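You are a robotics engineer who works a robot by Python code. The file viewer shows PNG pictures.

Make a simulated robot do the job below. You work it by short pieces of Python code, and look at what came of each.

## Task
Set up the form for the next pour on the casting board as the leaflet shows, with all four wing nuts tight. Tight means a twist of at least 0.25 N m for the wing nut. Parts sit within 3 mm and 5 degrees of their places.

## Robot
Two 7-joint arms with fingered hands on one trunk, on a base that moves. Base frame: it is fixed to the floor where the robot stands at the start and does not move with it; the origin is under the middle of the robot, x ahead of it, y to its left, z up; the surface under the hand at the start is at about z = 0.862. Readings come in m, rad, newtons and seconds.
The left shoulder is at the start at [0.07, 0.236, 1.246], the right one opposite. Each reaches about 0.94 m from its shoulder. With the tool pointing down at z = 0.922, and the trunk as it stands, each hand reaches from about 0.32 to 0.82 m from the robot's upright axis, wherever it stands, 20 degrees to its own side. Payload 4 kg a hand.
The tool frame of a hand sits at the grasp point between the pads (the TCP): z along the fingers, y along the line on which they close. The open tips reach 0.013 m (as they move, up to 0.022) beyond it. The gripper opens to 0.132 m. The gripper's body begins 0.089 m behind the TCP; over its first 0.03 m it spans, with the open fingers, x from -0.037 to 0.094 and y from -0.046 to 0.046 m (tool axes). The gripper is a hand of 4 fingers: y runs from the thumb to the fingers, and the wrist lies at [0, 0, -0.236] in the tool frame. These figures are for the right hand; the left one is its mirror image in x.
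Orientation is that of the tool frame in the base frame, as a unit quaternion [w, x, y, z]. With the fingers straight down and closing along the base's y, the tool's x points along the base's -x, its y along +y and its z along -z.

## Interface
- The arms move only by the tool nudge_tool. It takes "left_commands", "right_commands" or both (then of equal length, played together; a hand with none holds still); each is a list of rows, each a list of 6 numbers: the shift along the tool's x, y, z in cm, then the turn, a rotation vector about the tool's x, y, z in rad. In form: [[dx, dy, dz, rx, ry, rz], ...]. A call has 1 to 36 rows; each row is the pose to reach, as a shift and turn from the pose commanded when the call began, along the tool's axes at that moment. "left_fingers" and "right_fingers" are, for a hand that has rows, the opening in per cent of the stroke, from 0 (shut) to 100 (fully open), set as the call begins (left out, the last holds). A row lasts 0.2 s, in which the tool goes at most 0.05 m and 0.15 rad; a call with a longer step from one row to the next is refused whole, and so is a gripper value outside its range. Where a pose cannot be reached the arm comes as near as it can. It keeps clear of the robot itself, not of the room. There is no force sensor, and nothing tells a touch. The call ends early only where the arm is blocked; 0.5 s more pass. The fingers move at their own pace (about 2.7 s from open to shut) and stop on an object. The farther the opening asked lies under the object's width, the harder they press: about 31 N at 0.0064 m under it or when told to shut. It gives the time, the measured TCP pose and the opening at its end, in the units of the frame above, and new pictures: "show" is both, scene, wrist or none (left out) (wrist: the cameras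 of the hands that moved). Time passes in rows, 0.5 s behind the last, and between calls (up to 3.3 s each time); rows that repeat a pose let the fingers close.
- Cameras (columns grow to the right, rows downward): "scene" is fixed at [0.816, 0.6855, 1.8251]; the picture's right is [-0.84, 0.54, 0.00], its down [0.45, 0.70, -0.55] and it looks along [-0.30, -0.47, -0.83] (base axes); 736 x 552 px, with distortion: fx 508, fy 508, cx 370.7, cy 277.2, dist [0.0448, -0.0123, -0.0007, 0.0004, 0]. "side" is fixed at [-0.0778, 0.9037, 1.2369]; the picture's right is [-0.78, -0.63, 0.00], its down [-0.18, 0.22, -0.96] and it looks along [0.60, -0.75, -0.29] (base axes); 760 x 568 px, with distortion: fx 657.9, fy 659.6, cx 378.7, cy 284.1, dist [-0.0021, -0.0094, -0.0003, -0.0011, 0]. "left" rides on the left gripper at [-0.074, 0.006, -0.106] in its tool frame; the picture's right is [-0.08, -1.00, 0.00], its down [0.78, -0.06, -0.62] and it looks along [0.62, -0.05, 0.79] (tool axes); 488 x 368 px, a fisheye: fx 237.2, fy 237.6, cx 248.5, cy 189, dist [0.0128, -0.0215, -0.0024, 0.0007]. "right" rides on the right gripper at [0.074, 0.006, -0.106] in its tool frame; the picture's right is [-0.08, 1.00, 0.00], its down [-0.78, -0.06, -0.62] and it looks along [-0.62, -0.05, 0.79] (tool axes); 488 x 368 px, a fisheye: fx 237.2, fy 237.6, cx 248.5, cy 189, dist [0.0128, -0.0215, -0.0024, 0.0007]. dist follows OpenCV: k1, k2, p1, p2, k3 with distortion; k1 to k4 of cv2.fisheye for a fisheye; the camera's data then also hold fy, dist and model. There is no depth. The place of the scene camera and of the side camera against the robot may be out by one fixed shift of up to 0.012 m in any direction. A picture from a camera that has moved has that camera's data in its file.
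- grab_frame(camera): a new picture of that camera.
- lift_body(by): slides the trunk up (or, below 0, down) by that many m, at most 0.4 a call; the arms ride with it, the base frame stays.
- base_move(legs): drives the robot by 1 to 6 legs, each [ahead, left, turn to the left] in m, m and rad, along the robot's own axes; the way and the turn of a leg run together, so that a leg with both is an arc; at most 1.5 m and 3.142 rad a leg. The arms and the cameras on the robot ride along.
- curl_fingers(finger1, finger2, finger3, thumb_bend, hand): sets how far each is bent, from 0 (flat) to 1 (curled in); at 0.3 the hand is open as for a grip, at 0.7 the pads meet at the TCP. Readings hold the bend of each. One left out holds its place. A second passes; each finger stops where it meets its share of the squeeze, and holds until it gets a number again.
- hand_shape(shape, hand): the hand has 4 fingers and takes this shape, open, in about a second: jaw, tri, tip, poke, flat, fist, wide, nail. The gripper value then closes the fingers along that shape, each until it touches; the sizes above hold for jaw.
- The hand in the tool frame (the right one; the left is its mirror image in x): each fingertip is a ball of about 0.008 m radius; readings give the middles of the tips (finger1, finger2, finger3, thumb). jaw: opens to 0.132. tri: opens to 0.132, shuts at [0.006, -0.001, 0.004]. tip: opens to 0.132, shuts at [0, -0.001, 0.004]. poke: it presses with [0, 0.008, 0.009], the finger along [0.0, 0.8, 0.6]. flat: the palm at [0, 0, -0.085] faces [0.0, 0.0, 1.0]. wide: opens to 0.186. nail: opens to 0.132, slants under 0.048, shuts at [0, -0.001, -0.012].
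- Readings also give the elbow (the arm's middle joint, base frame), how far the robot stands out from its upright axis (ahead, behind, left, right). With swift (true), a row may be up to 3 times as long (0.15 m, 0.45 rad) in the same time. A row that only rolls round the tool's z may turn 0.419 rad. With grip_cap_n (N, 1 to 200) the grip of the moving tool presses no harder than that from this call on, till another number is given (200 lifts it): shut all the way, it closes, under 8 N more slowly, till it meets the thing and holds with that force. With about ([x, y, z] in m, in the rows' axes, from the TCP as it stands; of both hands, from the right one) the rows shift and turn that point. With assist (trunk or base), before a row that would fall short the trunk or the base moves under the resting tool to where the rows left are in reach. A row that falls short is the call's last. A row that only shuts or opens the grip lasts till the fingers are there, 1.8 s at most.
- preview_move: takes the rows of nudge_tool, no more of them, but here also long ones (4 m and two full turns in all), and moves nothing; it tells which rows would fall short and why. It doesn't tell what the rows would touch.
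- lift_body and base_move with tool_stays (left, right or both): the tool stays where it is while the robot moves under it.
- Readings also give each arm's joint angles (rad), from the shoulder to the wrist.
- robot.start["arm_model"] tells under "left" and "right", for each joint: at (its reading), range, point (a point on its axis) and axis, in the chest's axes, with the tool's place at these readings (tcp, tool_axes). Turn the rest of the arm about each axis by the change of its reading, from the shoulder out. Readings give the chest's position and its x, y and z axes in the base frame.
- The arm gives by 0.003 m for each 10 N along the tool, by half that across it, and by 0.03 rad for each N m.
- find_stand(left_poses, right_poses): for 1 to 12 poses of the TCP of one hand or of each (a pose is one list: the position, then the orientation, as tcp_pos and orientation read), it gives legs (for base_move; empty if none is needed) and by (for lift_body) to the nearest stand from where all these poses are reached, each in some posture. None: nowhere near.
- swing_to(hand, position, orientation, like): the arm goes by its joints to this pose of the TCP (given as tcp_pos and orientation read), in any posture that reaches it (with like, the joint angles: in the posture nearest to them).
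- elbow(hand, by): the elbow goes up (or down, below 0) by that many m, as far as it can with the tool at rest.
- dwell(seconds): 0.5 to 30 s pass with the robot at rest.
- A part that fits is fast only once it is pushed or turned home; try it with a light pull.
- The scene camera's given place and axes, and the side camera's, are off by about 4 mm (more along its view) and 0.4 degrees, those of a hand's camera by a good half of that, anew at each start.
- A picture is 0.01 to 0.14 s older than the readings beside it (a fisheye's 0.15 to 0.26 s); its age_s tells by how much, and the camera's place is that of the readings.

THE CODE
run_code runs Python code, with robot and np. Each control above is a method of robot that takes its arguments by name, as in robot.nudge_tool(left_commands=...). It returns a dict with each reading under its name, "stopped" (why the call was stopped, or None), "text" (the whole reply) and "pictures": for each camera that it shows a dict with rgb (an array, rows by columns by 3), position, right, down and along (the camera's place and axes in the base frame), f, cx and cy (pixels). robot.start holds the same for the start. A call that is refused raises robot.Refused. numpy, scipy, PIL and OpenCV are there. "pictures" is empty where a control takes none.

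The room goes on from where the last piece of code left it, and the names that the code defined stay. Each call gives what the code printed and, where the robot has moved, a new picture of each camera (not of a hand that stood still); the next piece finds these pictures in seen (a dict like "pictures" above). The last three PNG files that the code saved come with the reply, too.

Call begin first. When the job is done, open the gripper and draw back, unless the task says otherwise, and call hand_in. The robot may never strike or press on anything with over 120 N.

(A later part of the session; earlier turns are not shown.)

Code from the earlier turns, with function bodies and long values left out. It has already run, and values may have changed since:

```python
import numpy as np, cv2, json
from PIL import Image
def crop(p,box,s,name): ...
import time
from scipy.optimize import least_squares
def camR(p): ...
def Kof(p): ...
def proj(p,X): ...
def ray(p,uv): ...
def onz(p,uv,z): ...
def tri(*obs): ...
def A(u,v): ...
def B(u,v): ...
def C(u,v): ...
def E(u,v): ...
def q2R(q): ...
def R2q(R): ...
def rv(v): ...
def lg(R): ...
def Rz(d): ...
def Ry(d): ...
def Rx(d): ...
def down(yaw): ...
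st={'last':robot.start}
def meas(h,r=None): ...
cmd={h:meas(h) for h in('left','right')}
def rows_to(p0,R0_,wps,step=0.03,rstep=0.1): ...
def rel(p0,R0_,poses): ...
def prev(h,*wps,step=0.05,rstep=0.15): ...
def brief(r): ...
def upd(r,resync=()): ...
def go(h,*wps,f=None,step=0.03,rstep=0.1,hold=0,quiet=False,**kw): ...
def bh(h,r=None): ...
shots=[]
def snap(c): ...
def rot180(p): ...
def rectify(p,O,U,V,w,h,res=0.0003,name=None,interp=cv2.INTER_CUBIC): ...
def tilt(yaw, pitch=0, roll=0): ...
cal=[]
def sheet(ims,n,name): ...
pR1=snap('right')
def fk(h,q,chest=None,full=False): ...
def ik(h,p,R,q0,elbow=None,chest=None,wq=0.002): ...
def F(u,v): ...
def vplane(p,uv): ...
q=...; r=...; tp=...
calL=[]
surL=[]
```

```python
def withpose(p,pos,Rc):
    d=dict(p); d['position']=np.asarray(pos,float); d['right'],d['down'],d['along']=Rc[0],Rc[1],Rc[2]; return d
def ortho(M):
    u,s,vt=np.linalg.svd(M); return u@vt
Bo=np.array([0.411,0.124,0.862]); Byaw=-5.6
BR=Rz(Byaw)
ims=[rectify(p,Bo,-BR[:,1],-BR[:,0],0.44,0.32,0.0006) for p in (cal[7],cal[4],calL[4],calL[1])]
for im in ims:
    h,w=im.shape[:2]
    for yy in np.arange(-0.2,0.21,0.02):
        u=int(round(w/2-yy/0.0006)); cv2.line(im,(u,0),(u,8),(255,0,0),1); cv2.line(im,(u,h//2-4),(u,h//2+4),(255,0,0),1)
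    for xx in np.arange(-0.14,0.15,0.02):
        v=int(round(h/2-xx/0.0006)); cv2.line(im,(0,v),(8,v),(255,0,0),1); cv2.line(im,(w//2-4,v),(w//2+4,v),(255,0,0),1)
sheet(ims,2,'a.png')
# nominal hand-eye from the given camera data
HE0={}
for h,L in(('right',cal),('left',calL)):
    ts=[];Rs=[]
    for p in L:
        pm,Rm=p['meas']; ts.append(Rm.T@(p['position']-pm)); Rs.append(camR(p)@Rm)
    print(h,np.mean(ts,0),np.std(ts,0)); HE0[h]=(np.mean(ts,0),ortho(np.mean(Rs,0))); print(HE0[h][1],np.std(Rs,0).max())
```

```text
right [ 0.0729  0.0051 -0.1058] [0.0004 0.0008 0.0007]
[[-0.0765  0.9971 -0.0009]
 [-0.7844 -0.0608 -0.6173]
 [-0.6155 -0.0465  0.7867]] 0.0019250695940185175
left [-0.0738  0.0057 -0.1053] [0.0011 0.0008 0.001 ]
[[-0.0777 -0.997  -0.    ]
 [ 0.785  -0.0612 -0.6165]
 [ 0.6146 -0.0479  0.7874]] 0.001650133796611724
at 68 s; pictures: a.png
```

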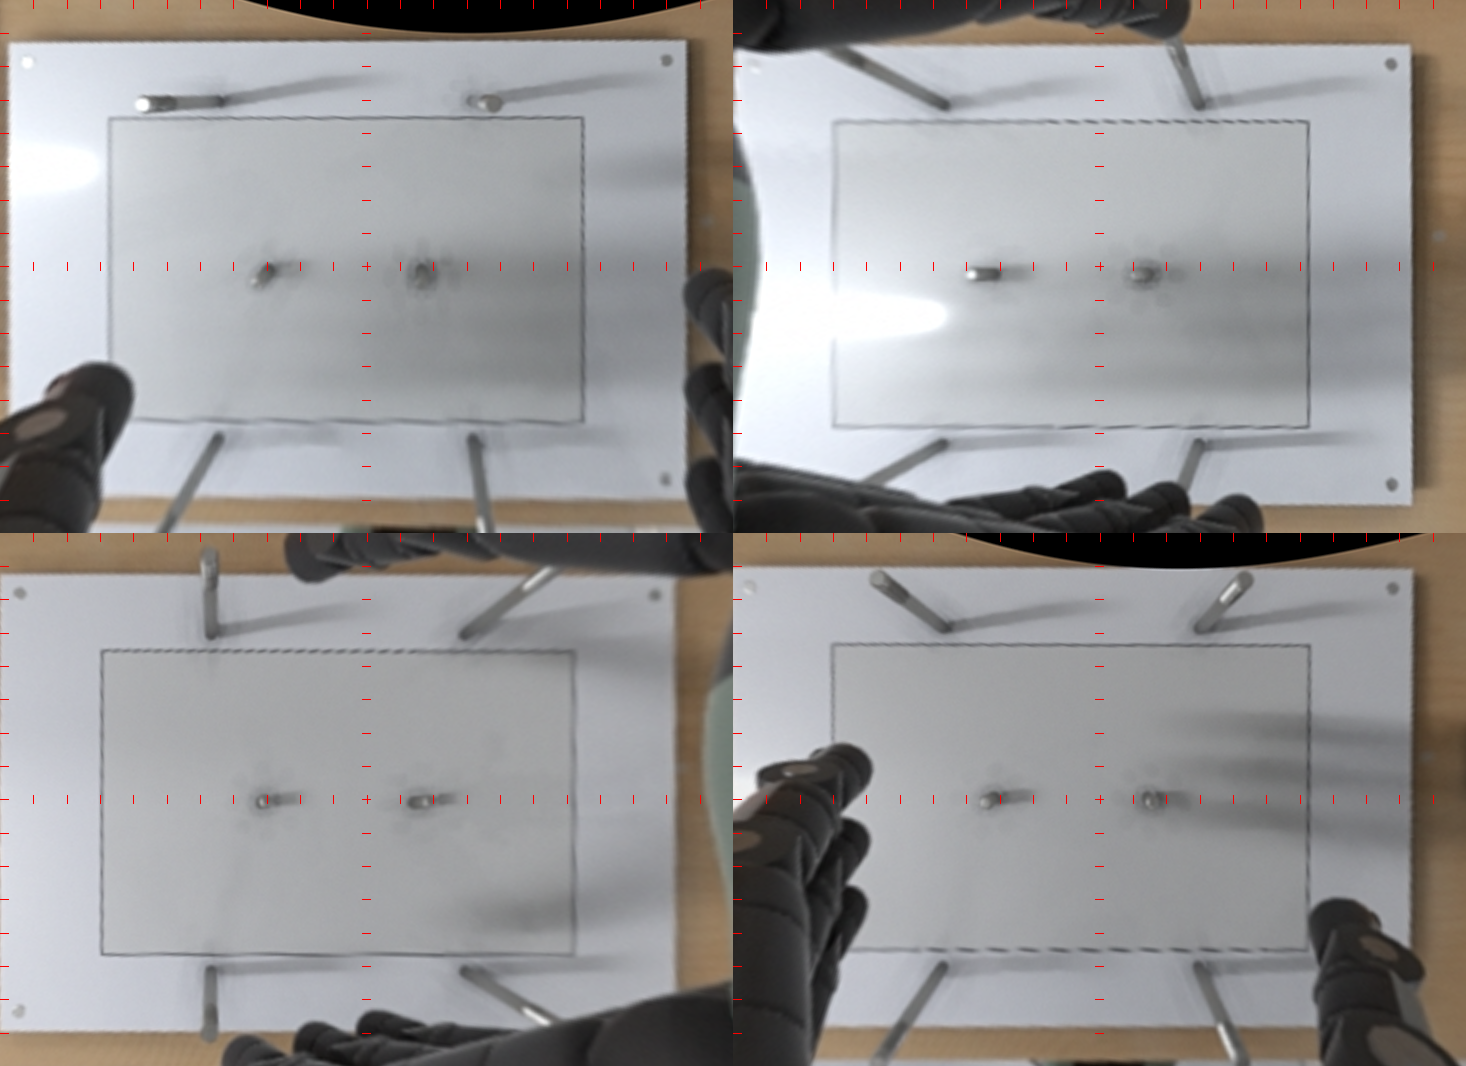

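```python
from scipy.ndimage import map_coordinates, gaussian_filter1d
def chan(p,ch):
    k='_ch_'+ch
    if k not in p:
        im=p['rgb'].astype(np.float32)
        p[k]={'g':im.mean(2),'b':im[...,2],'r':im[...,0],'rb':im[...,0]-im[...,2],'rg':im[...,0]-im[...,1]}[ch]
    return p[k]
def validmask(p):
    if '_vm' not in p:
        g=chan(p,'g'); H,W=g.shape
        m=np.ones((H,W),np.uint8)
        if p['model']=='fisheye':
            yy,xx=np.mgrid[:H,:W]; m=(np.hypot(xx-p['cx'],yy-p['cy'])<245).astype(np.uint8)
            if p.get('mask') is not None: m&=~p['mask']
        m[:2]=0;m[-2:]=0;m[:,:2]=0;m[:,-2:]=0
        p['_vm']=m
    return p['_vm']
def search(p,X,T,kind,ch,R,thr,pol=None):
    """X: Nx3 points, T: Nx3 tangents, pol: Nx3 direction (3D) toward higher channel value or None"""
    uv=proj(p,X); t=proj(p,X+1e-4*T)-uv; t/=np.linalg.norm(t,axis=1,keepdims=True)+1e-12
    n=np.stack([-t[:,1],t[:,0]],1)
    if pol is not None:
        s=np.sign(((proj(p,X+1e-4*pol)-uv)*n).sum(1)); n=n*s[:,None]
    ds=0.25; o=np.arange(-R-3,R+3+1e-6,ds); a=np.array([-2,-1,0,1,2.])
    Pp=uv[:,None,None,:]+o[None,:,None,None]*n[:,None,None,:]+a[None,None,:,None]*t[:,None,None,:]
    I=map_coordinates(chan(p,ch),[Pp[...,1],Pp[...,0]],order=1,mode='nearest').mean(2)
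    if kind=='ridge': Rr=gaussian_filter1d(I,0.9/ds,axis=1,order=2)/ds**2
    elif kind=='step':
        Rr=gaussian_filter1d(I,0.7/ds,axis=1,order=1)/ds
        if pol is None: Rr=np.abs(Rr)
    k=int(3/ds); Rc=Rr[:,k:-k]*np.exp(-0.5*(o[k:-k]/(1.5*R))**2); i=Rc.argmax(1)+k; N=np.arange(len(X))
    y0,y1,y2=Rr[N,i-1],Rr[N,i],Rr[N,i+1]
    off=o[i]+ds*np.clip(0.5*(y0-y2)/(y0-2*y1+y2-1e-9),-1,1)
    m=uv+off[:,None]*n
    vm=validmask(p)
    ok=(y1>thr)&(i>k)&(i<len(o)-k-1)&(map_coordinates(vm,[m[:,1],m[:,0]],order=0,cval=0)>0)&(map_coordinates(vm,[uv[:,1],uv[:,0]],order=0,cval=0)>0)&(((X-p['position'])@p['along'])>0)
    return m,n,ok
def seg(a,b,n,kind,ch,thr,pol=None,trim=0.03):
    a=np.asarray(a,float);b=np.asarray(b,float); s=np.linspace(trim,1-trim,n)
    X=a+s[:,None]*(b-a); T=np.tile((b-a)/np.linalg.norm(b-a),(n,1))
    return dict(X=X,T=T,kind=kind,ch=ch,thr=thr,pol=None if pol is None else np.tile(np.asarray(pol,float),(n,1)))
def circ(c,r,n,ch,thr,sign=1):
    th=np.arange(n)*2*np.pi/n; e=np.stack([np.cos(th),np.sin(th),0*th],1)
    return dict(X=np.asarray(c,float)+r*e,T=np.stack([-np.sin(th),np.cos(th),0*th],1),kind='step',ch=ch,thr=thr,pol=sign*e)
def xf(fs,p,R):
    return [dict(f,X=f['X']@R.T+p,T=f['T']@R.T,pol=None if f['pol'] is None else f['pol']@R.T) for f in fs]
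def board_model(d,outline=True):
    a,b,A_,B_=d[:4]; fs=[]
    for s in(-1,1):
        if outline:
            fs.append(seg([s*a,-b,0],[s*a,b,0],40,'ridge','g',4)); fs.append(seg([-a,s*b,0],[a,s*b,0],28,'ridge','g',4))
        fs.append(seg([s*A_,-B_,0],[s*A_,B_,0],40,'step','b',10,[-s,0,0])); fs.append(seg([-A_,s*B_,0],[A_,s*B_,0],28,'step','b',10,[0,-s,0]))
    return fs
def measure(p,fs,R): return [search(p,f['X'],f['T'],f['kind'],f['ch'],R,f['thr'],f['pol']) for f in fs]
def resid(p,fs,ms):
    X=np.vstack([f['X'] for f in fs]); m=np.vstack([x[0] for x in ms]); n=np.vstack([x[1] for x in ms]); ok=np.concatenate([x[2] for x in ms])
    return ((proj(p,X[ok])-m[ok])*n[ok]).sum(1)
def perturb(p,x): return withpose(p,p['position']+x[:3],ortho(camR(p))@rv(x[3:6]).T)
def locate(p,fs,Rs=(10,6,3,2),prior=(0.01,0.02),verbose=False):
    for ch in set(f['ch'] for f in fs): chan(p,ch)
    validmask(p)
    x=np.zeros(6)
    for R in Rs:
        ms=measure(perturb(p,x),fs,R)
        s=least_squares(lambda x:np.r_[resid(perturb(p,x),fs,ms),x[:3]/prior[0],x[3:]/prior[1]],x,loss='cauchy',f_scale=max(0.3,R/6),x_scale=[1e-3]*3+[3e-3]*3); x=s.x
    q=perturb(p,x); r=resid(q,fs,ms); q['fit']=(len(r),float(np.median(np.abs(r)))); q['dx']=x
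    if verbose: print(p.get('id'),q['fit'],np.round(x[:3]*1000,1),np.round(np.degrees(x[3:]),2))
    return q
def overlay(p,fs,name=None,s=3,box=None,ms=None,pts=None):
    H,W=p['rgb'].shape[:2]; x0,y0,x1,y1=box or (0,0,W,H)
    im=cv2.resize(p['rgb'][y0:y1,x0:x1],None,fx=s,fy=s,interpolation=cv2.INTER_CUBIC)
    def pt(u): return (int(round(((u[0]-x0+.5)*s-.5)*16)),int(round(((u[1]-y0+.5)*s-.5)*16)))
    for i,f in enumerate(fs):
        for j,u in enumerate(proj(p,f['X'])):
            if abs(u).max()<3000: cv2.circle(im,pt(u),16,(0,255,0) if ms is None or ms[i][2][j] else (255,0,255),-1,cv2.LINE_AA,4)
    if pts is not None:
        for u in proj(p,np.asarray(pts,float)):
            if abs(u).max()<3000: cv2.circle(im,pt(u),24,(255,0,0),-1,cv2.LINE_AA,4)
    if name: Image.fromarray(im).save(name)
    return im
# static masks of the open hand
MASK={}
for h,L in(('right',cal),('left',calL)):
    g=np.stack([p['rgb'].astype(float).mean(2) for p in L]); m=((g.max(0)<125)|(g.std(0)<9)).astype(np.uint8)
    m[315:]=1; m=cv2.morphologyEx(m,cv2.MORPH_OPEN,np.ones((5,5))); m=cv2.morphologyEx(m,cv2.MORPH_CLOSE,np.ones((15,15))); MASK[h]=cv2.dilate(m,np.ones((9,9)))>0
    for p in L: p['mask']=MASK[h]; p.pop('_vm',None)
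for p in surL: p['mask']=MASK['left']
pR1['mask']=MASK['right']
Bo=np.array([0.410,0.139,0.862]); bd=np.array([0.091,0.141,0.137,0.202])
fsB=xf(board_model(bd),Bo,BR)
loc=[locate(p,fsB,verbose=True) for p in cal+calL]
sheet([overlay(q,fsB,s=1.5,ms=measure(q,fsB,2)) for q in (loc[0],loc[4],loc[8],loc[12])],2,'a.png')
```

```text
4 (208, 0.15457118413837628) [-5.  -2.8 -2.1] [-0.49 -0.83 -0.08]
5 (202, 0.11570255406537672) [-3.1 -2.1 -3.8] [-0.66 -0.32 -0.07]
6 (203, 0.08477791772258322) [ 2.2 -3.5 -2.6] [-0.25 -0.14 -0.06]
7 (233, 0.08241830741409317) [ 0.8 -0.3 -1.3] [-0.3  -0.19 -0.58]
8 (192, 0.13501989022019903) [-0.  -1.3 -2.1] [ 0.02 -0.41 -0.02]
9 (175, 0.06228648212214193) [ 0.2 -1.9 -1.3] [-0.07 -0.45 -0.03]
10 (229, 0.20639813123532408) [ 3.1  0.4 -3.5] [ 0.27  0.22 -0.11]
11 (238, 0.14674192581840567) [ 2.3  0.2 -2.9] [ 0.46  0.54 -0.1 ]
14 (169, 0.08647898070030842) [-1.5 -0.4 -1.2] [-0.11  0.45  0.16]
15 (202, 0.1224851246750113) [ 0.2 -1.3 -2.7] [-0.05  0.83  0.07]
16 (207, 0.11574206934183111) [-1.9 -3.1  0.1] [-0.2  -0.02  0.15]
17 (191, 0.03972566762460553) [-1.3 -1.  -0.6] [-0.13 -0.16  0.16]
18 (218, 0.12653573504693202) [-1.8 -2.9 -0.6] [ 0.01 -0.2   0.1 ]
19 (167, 0.03636859345183112) [-3.1  2.  -1.2] [-0.23 -0.39  0.1 ]
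20 (215, 0.2031619678759907) [-2.2 -1.  -0.5] [ 0.1  -0.52 -0.11]
21 (191, 0.11683425706227808) [-5.   0.6 -2. ] [ 0.08 -0.75  0.12]
at 68 s; pictures: a.png
```

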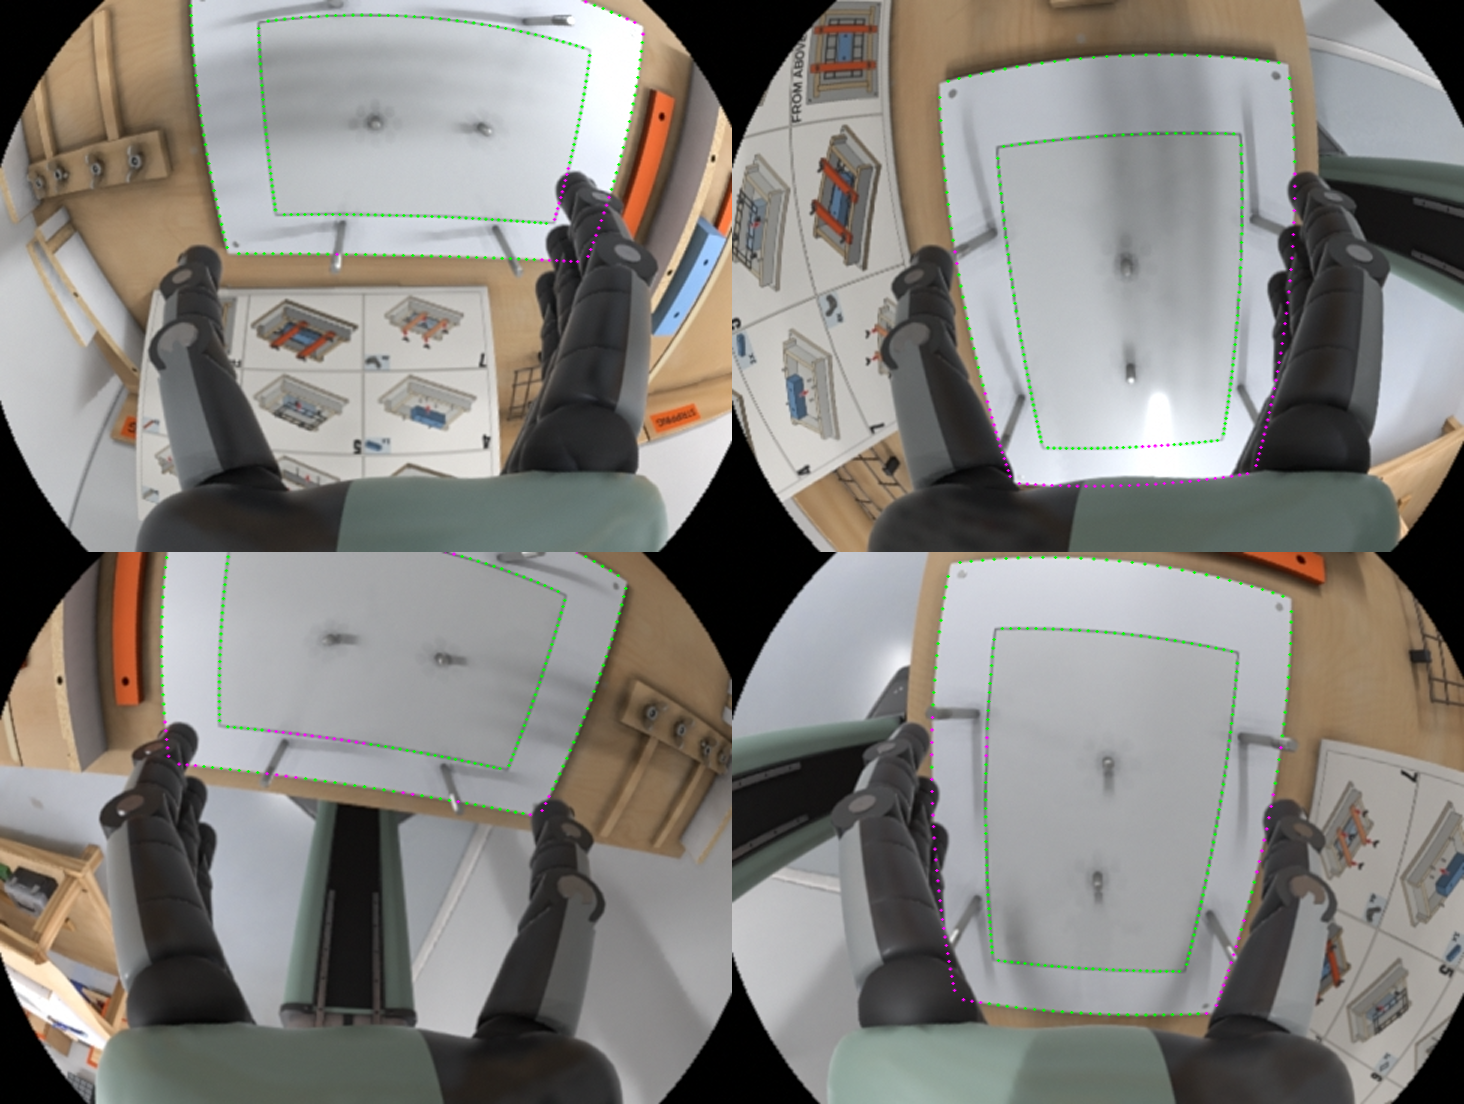

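```python
allc=cal+calL
msall=[measure(q,fsB,2) for q in loc]
Bo0=Bo.copy()
def unpack(x):
    d={}
    d['Bo']=Bo0+x[0:3]; d['BR']=Rz(-5.6+np.degrees(x[3])); d['bd']=bd+x[4:8]
    for k,h in enumerate(('right','left')):
        y=x[8+12*k:20+12*k]
        d['he'+h]=(HE0[h][0]+y[:3],HE0[h][1]@rv(y[3:6]).T); d['G'+h]=(y[6:9],rv(y[9:12]))
    return d
def applyG(G,pose): return G[1]@(pose[0]-Bo0)+Bo0+G[0],G[1]@pose[1]
def camfrom(p,pose,he): return withpose(p,pose[0]+pose[1]@he[0],he[1]@pose[1].T)
def fun(x,detail=False):
    d=unpack(x); fs=xf(board_model(d['bd']),d['Bo'],d['BR']); out=[];det=[]
    for i,p in enumerate(allc):
        h=p['cam']; e=x[32+6*i:38+6*i]
        pp,RR=applyG(d['G'+h],p['cmd']); pp=pp+e[:3]; RR=rv(e[3:])@RR
        r=resid(camfrom(p,(pp,RR),d['he'+h]),fs,msall[i]); r=np.sign(r)*np.sqrt(np.log1p((r/0.3)**2))*0.3
        out+=[r/0.4,e[:3]/0.0005,e[3:]/0.003,(p['meas'][0]-pp)/0.001,lg(p['meas'][1]@RR.T)/0.003]
        det.append((np.median(np.abs(r)),e,p['meas'][0]-pp,lg(p['meas'][1]@RR.T)))
    for k in range(2): y=x[8+12*k:20+12*k]; out+=[y[:3]/0.003,y[3:6]/0.006]
    return det if detail else np.concatenate(out)
t0=time.time()
s=least_squares(fun,np.zeros(32+6*len(allc)),x_scale=1e-3,max_nfev=15); CAL=unpack(s.x); print(time.time()-t0)
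for k,v in CAL.items(): print(k,v if not isinstance(v,tuple) else (v[0],np.degrees(lg(v[1])) if k[0]=='G' else v[1]))
print('yaw',np.degrees(lg(CAL['BR'])))
for m,e,dp,dr in fun(s.x,True): print(round(m,2),np.round(e[:3]*1e3,2),np.round(np.degrees(e[3:]),2),np.round(dp*1e3,1),np.round(np.degrees(dr),2))
print(np.round(s.x[8:14]*1000,2),np.round(s.x[20:26]*1000,2))
```

```text
29.48115587234497
Bo [0.4109 0.1399 0.8699]
BR [[ 0.9952  0.0978  0.    ]
 [-0.0978  0.9952 -0.    ]
 [-0.      0.      1.    ]]
bd [0.0891 0.1388 0.1342 0.1989]
heright (array([ 0.0726,  0.0037, -0.1065]), array([[-0.0794,  0.9968,  0.0059],
       [-0.7827, -0.0587, -0.6196],
       [-0.6173, -0.0538,  0.7849]]))
Gright (array([-0.0017, -0.0025,  0.0009]), array([ 0.0061,  0.0225, -0.0724]))
heleft (array([-0.073 ,  0.005 , -0.1071]), array([[-0.0791, -0.9969, -0.0024],
       [ 0.782 , -0.0606, -0.6203],
       [ 0.6182, -0.0509,  0.7843]]))
Gleft (array([-0.0008,  0.0001, -0.    ]), array([ 0.1361, -0.0057, -0.0721]))
yaw [ 0.      0.     -5.6118]
0.09 [-1.63 -0.31  0.08] [-0.21  0.13 -0.16] [-0.5 -0.9 -0.1] [ 0.09  0.07 -0.12]
0.03 [1.1  0.64 0.15] [ 0.2  -0.01 -0.1 ] [-0.9  0.4  0.4] [ 0.04  0.01 -0.07]
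0.04 [-0.1   0.34 -0.85] [-0.07  0.01  0.02] [-1.1  0.8  0.6] [-0.11  0.03 -0.01]
0.06 [ 0.22 -0.54  0.11] [-0.12 -0.02 -0.12] [-0.  -0.3  0.3] [ 0.19 -0.09  0.41]
0.08 [0.45 0.45 0.64] [-0.1  -0.02  0.04] [ 1.3  0.2 -0.3] [-0.05 -0.11  0.2 ]
0.08 [ 0.32 -0.27  0.17] [0.11 0.01 0.19] [-1.1  0.3 -1.8] [-0.03  0.08 -0.09]
0.06 [-0.19  0.07  0.23] [0.01 0.01 0.05] [-0.5 -0.8  1.7] [-0.12 -0.05 -0.09]
0.08 [-0.16 -0.38 -0.53] [0.09 0.05 0.13] [ 1.3 -0.2  0.2] [ 0.02 -0.07 -0.1 ]
0.04 [-0.78 -0.64  0.07] [-0.19  0.04 -0.15] [-1.2 -0.3  0.3] [-0.07 -0.03 -0.01]
0.06 [-0.06 -0.31 -0.02] [0.05 0.01 0.04] [-0.3 -0.6 -0.8] [-0.06 -0.09 -0.13]
0.08 [ 0.28 -0.71  0.29] [ 0.12  0.01 -0.1 ] [ 0.8 -0.4 -0.8] [ 0.25  0.06 -0.01]
0.05 [-0.35  0.41 -0.44] [0.2  0.11 0.23] [-0.1  1.4  0.3] [-0.    0.05 -0.1 ]
0.06 [-0.05  1.06  0.15] [0.05 0.08 0.2 ] [-0.1 -0.1  0.9] [-0.13 -0.05  0.03]
0.05 [-0.17  0.71  0.38] [-0.2  -0.14  0.  ] [1.1 0.4 0.4] [-0.16  0.1  -0.03]
0.05 [ 0.26 -0.39 -0.27] [ 0.02 -0.04 -0.11] [ 0.6 -0.4 -1.8] [0.04 0.05 0.04]
0.07 [ 0.87 -0.13 -0.16] [-0.15 -0.05 -0.16] [0.7 0.6 0.4] [0.01 0.06 0.08]
[-0.36 -1.45 -0.72  6.98 -2.49  2.89] [ 0.79 -0.67 -1.84  2.72  4.72 -1.37]
at 68 s; pictures: none, as the robot has not moved
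```

```python
Bo=CAL['Bo']; BR=CAL['BR']; bd=CAL['bd']; BYAW=-5.612
HE={h:CAL['he'+h] for h in('left','right')}
fsB=xf(board_model(bd),Bo,BR)
# fold the small offset G into the tracked commanded poses
for p in shots:
    if p['cam'] in cmd and not p.get('folded'):
        p['cmd']=applyG(CAL['G'+p['cam']],p['cmd']); p['folded']=True
for h in cmd: cmd[h]=applyG(CAL['G'+h],cmd[h])
log=[]
def camc(p): return camfrom(p,p['cmd'],HE[p['cam']])
def W(x,y=None,z=0): 
    v=np.array([x,y,z],float) if y is not None else np.asarray(x,float)
    return v@BR.T+Bo
def toB(X): return (np.asarray(X)-Bo)@BR
loc=[locate(camc(p),fsB,Rs=(4,2),prior=(0.002,0.01)) for p in allc]
def cyl(p,c,r,z0,z1,n,thr=5,ch='g',sign=1):
    c=np.asarray(c,float); v=c-p['position']; v[2]=0; d=np.linalg.norm(v); v/=d; e=np.array([-v[1],v[0],0])
    return [seg(c+s*r*e+[0,0,z0],c+s*r*e+[0,0,z1],n,'step',ch,thr,sign*s*e,trim=0) for s in(-1,1)]
def fitobj(model,x0,views,Rs=(4,2,1.5),prior=None,xs=1e-3,verbose=True):
    x=np.array(x0,float); x0=x.copy()
    for R in Rs:
        mss=[measure(p,model(x,p),R) for p in views]
        def f(x):
            r=[resid(p,model(x,p),ms) for p,ms in zip(views,mss)]
            if prior is not None: r.append((x-x0)/np.asarray(prior))
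            return np.concatenate(r)
        s=least_squares(f,x,loss='cauchy',f_scale=max(0.3,R/6),x_scale=xs); x=s.x
    if verbose:
        rr=[resid(p,model(x,p),ms) for p,ms in zip(views,mss)]
        print('fit',[(len(r),round(float(np.median(np.abs(r))),2) if len(r) else None) for r in rr])
    return x
studs={}
for sx in(-1,1):
    for sy in(-1,1):
        c=W(sx*0.1,sy*0.075); V=[p for p in loc if np.linalg.norm((p['position']-c)[:2])>0.07]
        x=fitobj(lambda x,p:cyl(p,W(x[0],x[1]),x[2],0.008,0.05,8),[sx*0.1,sy*0.075,0.0035],V,verbose=False); studs[sx,sy]=x; print(sx,sy,x*1000)
for sy in(-1,1):
    c=W(0,sy*0.045); V=[p for p in loc if np.linalg.norm((p['position']-c)[:2])>0.08]
    x=fitobj(lambda x,p:cyl(p,W(x[0],x[1]),x[2],0.004,0.014,4),[0,sy*0.045,0.0035],V,verbose=False); print('pin',sy,x*1000)
def studfs(p): return sum([cyl(p,W(*v[:2]),v[2],0.008,0.05,10) for v in studs.values()],[])
FIX={}
for c in('scene','side'):
    p=dict(robot.start['pictures'][c]); p=withpose(p,p['position']+[0,0.014,0],ortho(camR(p)))
    q=locate(p,fsB+studfs(p),Rs=(10,6,3,2),prior=(0.02,0.02),verbose=True); FIX[c]=(q['position'],camR(q)); print(q['position']-robot.start['pictures'][c]['position'])
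    overlay(q,fsB+studfs(q),c+'.png',s=4,box=(280,170,500,370) if c=='scene' else (280,260,620,460),pts=[W(*v[:2],0.077) for v in studs.values()])
```

```text
-1 -1 [-99.1635 -74.8138   3.6163]
-1 1 [-98.9247  74.669    3.5468]
1 -1 [ 98.9271 -74.6666   3.6908]
1 1 [99.0045 74.5871  3.5987]
pin -1 [ -0.4648 -48.4289   5.0264]
pin 1 [-0.1362 44.4516  4.188 ]
None (350, 0.06275985188435049) [ -1.2 -10.6  -5.1] [ 0.1   0.1  -0.42]
[-0.0012  0.0034 -0.0051]
None (332, 0.1367758453520429) [ 7.7 -9.1 -5.1] [ 0.09 -0.    0.13]
[ 0.0077  0.0049 -0.0051]
at 68 s; pictures: scene.png, side.png
```

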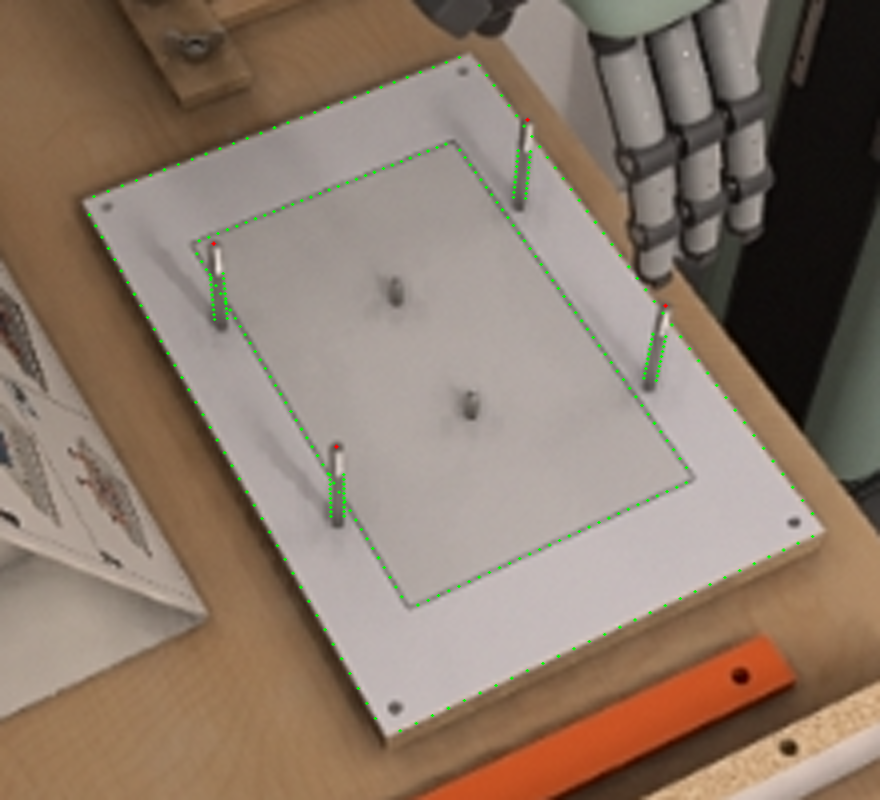

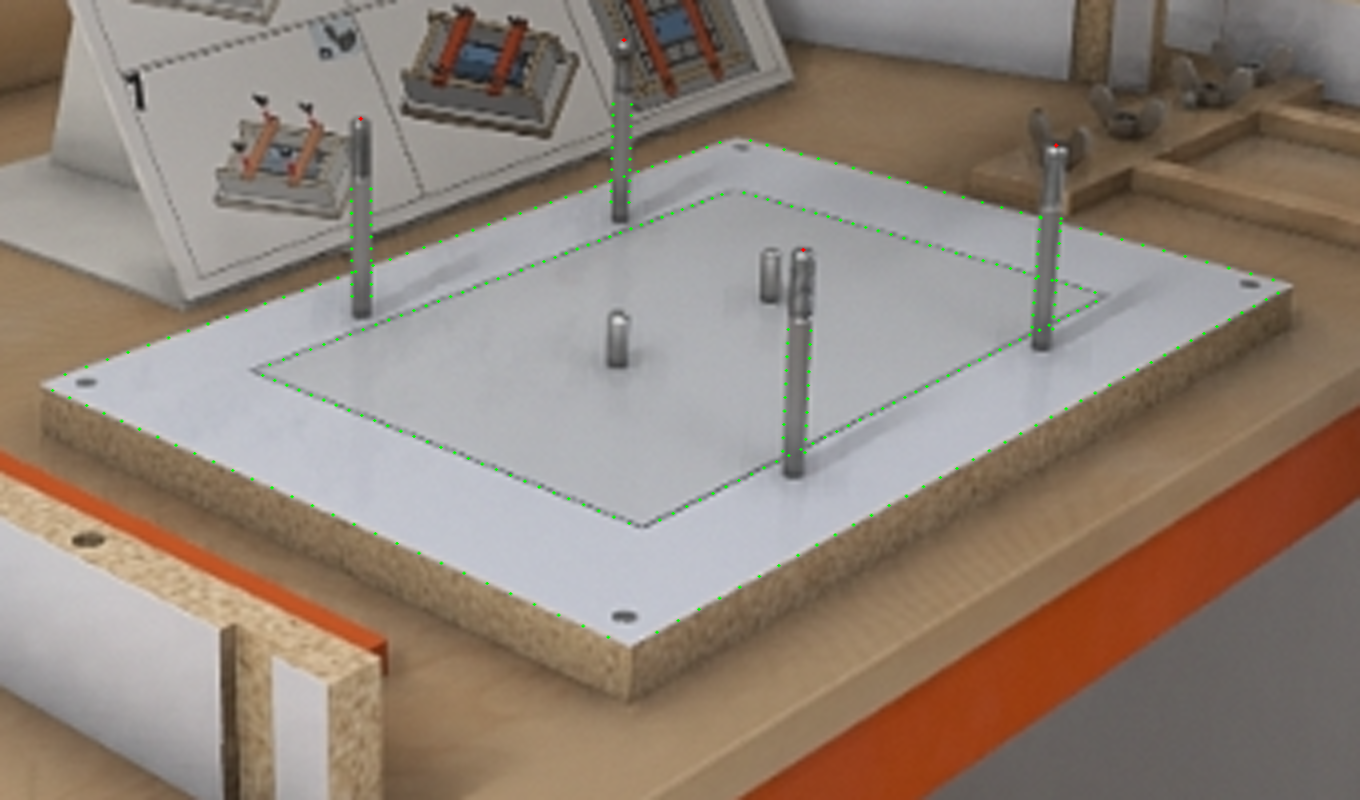

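```python
bdS=bd*1.005
def unpack(x):
    d={}
    d['Bo']=Bo+x[0:3]; d['BR']=Rz(BYAW+np.degrees(x[3])); d['bd']=bdS
    for k,h in enumerate(('right','left')):
        y=x[8+12*k:20+12*k]
        d['he'+h]=(HE0[h][0]+y[:3],HE0[h][1]@rv(y[3:6]).T); d['G'+h]=(y[6:9],rv(y[9:12]))
    return d
x0=np.zeros(32+6*len(allc))
s2=least_squares(fun,x0,x_scale=1e-3,max_nfev=12); CAL=unpack(s2.x); print(s2.cost)
Bo=CAL['Bo']; BR=CAL['BR']; bd=bdS; BYAW=np.degrees(lg(BR))[2]; HE={h:CAL['he'+h] for h in('left','right')}
print(Bo,BYAW,HE,CAL['Gleft'][0],CAL['Gright'][0])
for p in shots:
    if p['cam'] in cmd: p['cmd']=applyG(CAL['G'+p['cam']],p['cmd'])
for h in cmd: cmd[h]=applyG(CAL['G'+h],cmd[h])
fsB=xf(board_model(bd),Bo,BR)
SX,SY=0.0995,0.075
studs={(a,b):np.array([a*SX,b*SY,0.0037]) for a in(-1,1) for b in(-1,1)}
loc=[locate(camc(p),fsB,Rs=(4,2),prior=(0.002,0.01)) for p in allc]
for c in('scene','side'):
    p=withpose(robot.start['pictures'][c],*FIX[c])
    q=locate(p,fsB+studfs(p),Rs=(4,2),prior=(0.02,0.02),verbose=True); FIX[c]=(q['position'],camR(q))
def fixc(p,c): return withpose(p,*FIX[c])
S=fixc(robot.start['pictures']['scene'],'scene'); D=fixc(robot.start['pictures']['side'],'side')
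pts={}
for n,a,b in [('bar2 far',A(750,689),B(191,423)),('bar2 near',A(1082,499),B(470,637)),('block far',A(702,503),B(406,263)),('block near',A(860,427),B(523,338)),('wall far',A(759,324),B(670,263)),('wall near',A(997,205),B(925,391)),
 ('stud nr top',C(1128,482),E(496,348)),('stud fr top',C(815,604),E(62,243)),('stud fl top',C(936,805),B(1156,34)),('pin r top',C(995,640),E(210,452)),('pin l top',C(1071,753),E(58,513)),
 ('nut1',C(795,405),E(497,345)),('nut2',C(756,344),E(566,315)),('nut3',C(717,281),E(650,287)),('nut4',C(686,233),E(693,265)),
 ('endwall1 a',C(860,90),E(1050,243)),('endwall1 b',C(608,166),E(672,178)),('endwall2 a',C(562,197),E(603,163)),('endwall2 b',C(290,283),E(297,110)),('wall2 hole',C(481,292),E(400,158)),
 ('mesh c1',A(302,274),B(708,115)),('mesh c2',A(72,446),B(497,66)),('mesh c3',A(340,826),B(72,216)),('table corner',C(886,117),E(1136,357)),
 ('leaf TL',C(448,838),(259,161)),('leaf TR',C(137,222),(423,145)),('leaf BL',(331,323),(327,336)),('leaf BR',C(513,466),(478,280))]:
    X,e=tri((S,a),(D,b)); pts[n]=X; print(n,X,np.round(toB(X)*1000,1),e)
for a,b in [((62,76),(447.5,60)),((103,146),(445.5,170))]:
    n1,d1=vplane(S,a); n2,d2=vplane(D,b); c=np.linalg.solve([n1,n2],[d1,d2]); print('room corner',c,toB(np.r_[c,0.87]))
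q=camc(pR1)
for uv in [(358,555),(352,650),(338,780),(322,905)]: print(toB(onz(q,F(*uv),0)))
for uv in [(560,186),(730,112)]: print(toB(onz(S,uv,0)))
```

```text
166.7205687330012
[0.4109 0.14   0.8689] -5.613269510062853 {'left': (array([-0.0733,  0.005 , -0.1074]), array([[-0.0791, -0.9969, -0.0024],
       [ 0.782 , -0.0605, -0.6203],
       [ 0.6182, -0.0509,  0.7843]])), 'right': (array([ 0.073 ,  0.0037, -0.1068]), array([[-0.0794,  0.9968,  0.0058],
       [-0.7827, -0.0587, -0.6196],
       [-0.6173, -0.0538,  0.7849]]))} [-0.0001  0.0001  0.    ] [ 0.     -0.0001 -0.    ]
None (350, 0.06195836465346998) [2.1 2.8 3.6] [ 0.  0. -0.]
None (334, 0.11694235539655777) [-2.7  3.4  0.4] [-0.   -0.01  0.03]
bar2 far [0.6598 0.5739 0.8618] [205.2 456.2  -7. ] [[-0.0, -0.0], [-0.0, 0.0]]
bar2 near [0.4619 0.5919 0.8623] [  6.6 454.7  -6.6] [[0.0, 0.1], [0.1, -0.0]]
block far [0.6372 0.4965 0.904 ] [190.4 376.9  35.1] [[0.0, 0.2], [0.2, -0.1]]
block near [0.5481 0.5083 0.9039] [100.5 379.9  35.1] [[0.0, 0.1], [0.1, -0.0]]
wall far [0.5597 0.4361 0.9045] [119.1 309.3  35.7] [[-0.0, -0.0], [-0.1, 0.0]]
wall near [0.4111 0.4507 0.9042] [-30.2 309.3  35.3] [[-0.0, -0.0], [-0.1, 0.0]]
stud nr top [0.3042 0.0758 0.9451] [-100.   -74.3   76.2] [[0.0, -0.2], [-0.2, 0.2]]
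stud fr top [0.5022 0.0566 0.9454] [ 98.9 -74.1  76.5] [[-0.0, 0.2], [0.3, -0.2]]
stud fl top [0.5171 0.2045 0.9457] [99.3 74.6 76.9] [[-0.0, 0.3], [0.3, -0.2]]
pin r top [0.4072 0.0944 0.8881] [  0.7 -45.7  19.3] [[-0.0, 0.2], [0.2, -0.1]]
pin l top [0.4154 0.1842 0.8888] [ 0.2 44.4 20. ] [[-0.0, 0.1], [0.1, -0.1]]
nut1 [ 0.403  -0.1449  0.8711] [  20.  -284.3    2.3] [[0.0, -0.0], [-0.0, 0.0]]
nut2 [ 0.3972 -0.2052  0.8718] [  20.1 -344.9    2.9] [[-0.0, 0.0], [0.0, -0.0]]
nut3 [ 0.3872 -0.2752  0.8695] [  17.  -415.5    0.7] [[0.2, -0.7], [-0.8, 0.7]]
nut4 [ 0.3842 -0.3242  0.8711] [  18.8 -464.6    2.2] [[0.0, -0.2], [-0.2, 0.2]]
endwall1 a [ 0.2275 -0.3507  0.9042] [-134.5 -506.3   35.3] [[0.0, -0.0], [-0.0, 0.0]]
endwall1 b [ 0.4146 -0.3718  0.9034] [  53.7 -509.    34.5] [[-0.2, 1.1], [1.1, -1.0]]
endwall2 a [ 0.4518 -0.3645  0.9042] [  90.  -498.1   35.3] [[0.1, -0.4], [-0.4, 0.3]]
endwall2 b [ 0.6382 -0.3804  0.9047] [ 277.1 -495.7   35.8] [[-0.1, 0.6], [0.5, -0.4]]
wall2 hole [ 0.5379 -0.3087  0.9052] [ 170.2 -434.2   36.3] [[-0.0, 0.1], [0.1, -0.1]]
mesh c1 [0.7459 0.2679 0.8753] [320.8 160.1   6.4] [[-0.0, -0.2], [-0.2, 0.1]]
mesh c2 [0.8892 0.2874 0.8755] [461.6 193.5   6.7] [[-0.0, -0.3], [-0.3, 0.2]]
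mesh c3 [0.8562 0.5205 0.8749] [405.9 422.2   6. ] [[0.0, 0.2], [0.2, -0.1]]
table corner [ 0.1906 -0.3787  0.8486] [-168.6 -537.8  -20.3] [[0.1, -0.4], [-0.5, 0.4]]
leaf TL [0.7511 0.202  1.1147] [332.5  95.  245.9] [[0.0, -0.6], [-0.5, 0.4]]
leaf TR [ 0.7258 -0.2197  1.1137] [ 348.6 -327.2  244.8] [[-0.0, 0.1], [0.1, -0.1]]
leaf BL [0.6031 0.2069 0.8531] [184.7  85.4 -15.8] [[-0.0, 0.4], [0.4, -0.3]]
leaf BR [ 0.5748 -0.2082  0.8551] [ 197.1 -330.4  -13.7] [[-0.1, 0.4], [0.4, -0.4]]
room corner [ 0.8438 -0.4818] [ 0.4916 -0.5764  0.0011]
room corner [ 0.8431 -0.485 ] [ 0.4912 -0.5797  0.0011]
[-0.8318 -0.5564 -0.8689]
[-1.1164 -0.5613 -0.8689]
[-1.6588 -0.5617 -0.8689]
[-2.5449 -0.5655 -0.8689]
[-1.2666 -0.5356 -0.8689]
[-2.3997 -0.5473 -0.8689]
at 68 s; pictures: none, as the robot has not moved
```

```python
def topview(p,cx,cy,z,w,h,res,name=None,grid=0.01):
    # board-frame top view: up = +X, right = -Y
    im=rectify(p,W(cx,cy,z),-BR[:,1],-BR[:,0],w,h,res)
    H_,W_=im.shape[:2]
    for yy in np.arange(np.ceil((cy-w/2)/grid),np.floor((cy+w/2)/grid)+1)*grid:
        u=int(round(W_/2-(yy-cy)/res-.5)); cv2.line(im,(u,0),(u,8),(255,0,0),1)
        if round(yy/grid)%2==0: cv2.putText(im,f'{yy*1000:.0f}',(u-14,22),0,0.4,(255,0,0),1,cv2.LINE_AA)
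    for xx in np.arange(np.ceil((cx-h/2)/grid),np.floor((cx+h/2)/grid)+1)*grid:
        v=int(round(H_/2-(xx-cx)/res-.5)); cv2.line(im,(0,v),(8,v),(255,0,0),1)
        if round(xx/grid)%2==0: cv2.putText(im,f'{xx*1000:.0f}',(10,v+4),0,0.4,(255,0,0),1,cv2.LINE_AA)
    if name: Image.fromarray(im).save(name)
    return im
sv=[locate(camc(p),fsB,Rs=(3,2),prior=(0.0007,0.003),verbose=True) for p in surL]
sheet([topview(p,0.045,0.31,0.0355,0.07,0.40,0.0003) for p in sv+[S,D]],5,'a.png')
```

```text
22 (106, 0.03031776390501262) [ 0.1 -0.2  0.2] [-0.05 -0.08 -0.09]
23 (77, 0.09593814784091308) [ 0.1 -0.1 -0. ] [-0.01 -0.05  0.  ]
24 (206, 0.1034114980480326) [ 1.5 -0.  -1.5] [ 0.06 -0.02  0.04]
at 68 s; pictures: a.png
```

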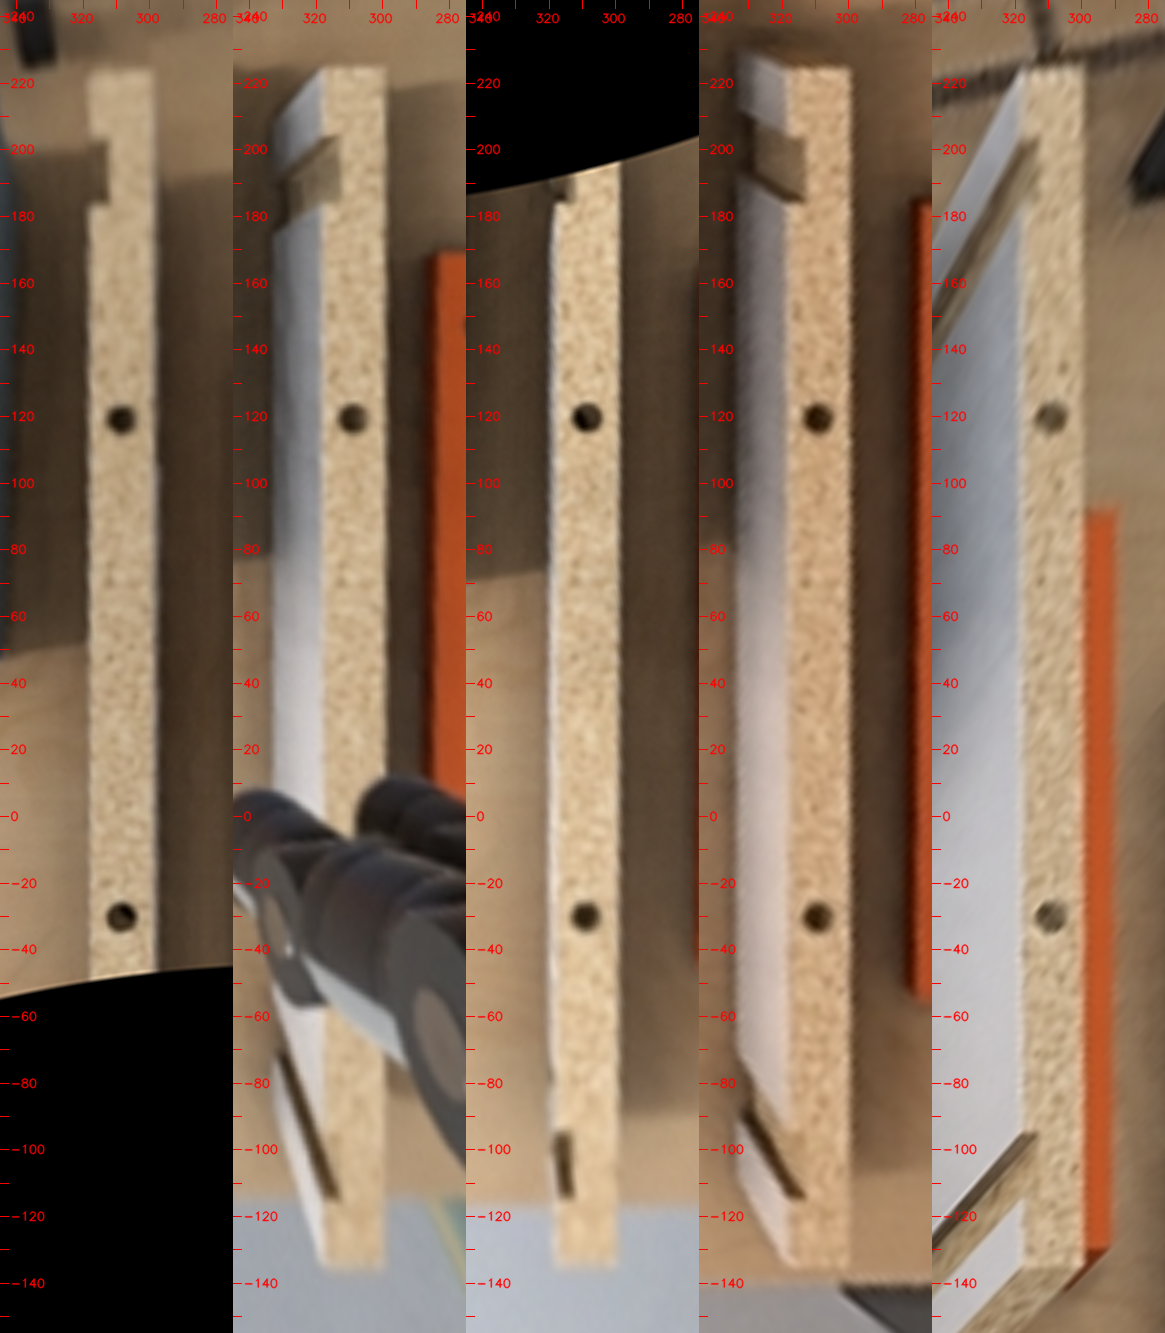

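```python
def box_model(p,pos,R,L,T,H,top_ch='rb',thr=4,n=24,xr=None,bottom=True,ends=True,side_ch='rb',side_sign=1):
    """origin at the middle of the top face, x along the length"""
    fs=[]; c=R.T@(p['position']-pos); a=xr or L/2
    for s in(-1,1):
        fs.append(seg([-a,s*T/2,0],[a,s*T/2,0],n,'step',top_ch,thr,None))
        if ends: fs.append(seg([s*L/2,-T/2,0],[s*L/2,T/2,0],5,'step',top_ch,thr,None,trim=0.2))
    return fs
WL,WT,WH=0.360,0.019,0.054
def posefrom(x,p0,R0_): return p0+x[:3],rv(x[3:6])@R0_
def wall_top(L=WL,T=WT,hr=0.0048,ch='g',thr=6):
    fs=[]
    for s in(-1,1):
        fs.append(seg([-0.138,s*T/2,0],[0.138,s*T/2,0],30,'step',ch,thr,None))
        fs.append(seg([s*L/2,-T/2,0],[s*L/2,T/2,0],4,'step',ch,thr,None,trim=0.25))
        fs.append(circ([s*0.075,0,0],hr,16,'g',8))
    return fs
def mdl(x,p):
    return xf(wall_top(x[4],x[5],x[6]),W(x[0],x[1],x[2]),BR@rv([0,0,x[3]]))
xw=fitobj(mdl,[0.0445,0.3088,0.0355,0,0.36,0.019,0.0048],sv+[S,D],Rs=(2,1.5)); print(xw*1000)
# wall height from the side camera
def mdl(x,p): return xf([seg([-0.135,WT/2,-x[0]],[-0.02,WT/2,-x[0]],20,'step','rb',4,[0,0,-1])],W(*xw[:3]),BR@rv([0,0,xw[3]]))
print('H',fitobj(mdl,[0.054],[D,S,sv[1]],Rs=(2,1.5)))
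def TB(yaw,pitch=0,roll=0): return tilt(yaw+BYAW,pitch,roll)
Rg=TB(180+np.degrees(xw[3]))
print(prev('left',(W(xw[0],xw[1],0.10),TB(90)),(W(xw[0],xw[1],0.10),Rg))['text'])
go('left',(W(xw[0],xw[1],0.15),TB(90)),(W(xw[0],xw[1],0.09),Rg),f=33,hold=3)
print(st['last']['left_fingertips'],st['last']['left_bend'])
p=snap('left'); d=fixc(snap('side'),'side'); crop(d,(150,150,450,450),4,'a.png')
```

```text
fit [(67, 0.13), (41, 0.23), (76, 0.22), (96, 0.2), (97, 0.17)]
[ 44.6329 308.655   35.2456   0.8321 359.923   19.0901   4.1236]
fit [(20, 0.03), (20, 0.74), (7, 0.5)]
H [0.0543]
every row is in reach
left fingertips at the last pose, as now bent (base frame): [[0.456, 0.371, 0.963], [0.479, 0.369, 0.963], [0.502, 0.367, 0.963], [0.493, 0.519, 0.964]]
t=74.8 left: p=[0.4858 0.4422 0.9587] err_mm=[ 0.3 -0.6 -0.2] rot_err=[-0.1   0.23 -0.05] w=0.044 elbow=[0.2709, 0.6228, 1.3346] q=[1.981, 0.831, -2.08, 1.803, -1.314, 0.223, 0.834] chestz=1.248
[[-0.0234, 0.0298, 0.0049], [0.0, 0.0295, 0.0046], [0.0232, 0.0295, 0.0047], [-0.0008, -0.0316, 0.0026]] [0.57, 0.57, 0.57, 0.56]
at 75 s; pictures: scene, left, side, a.png
```

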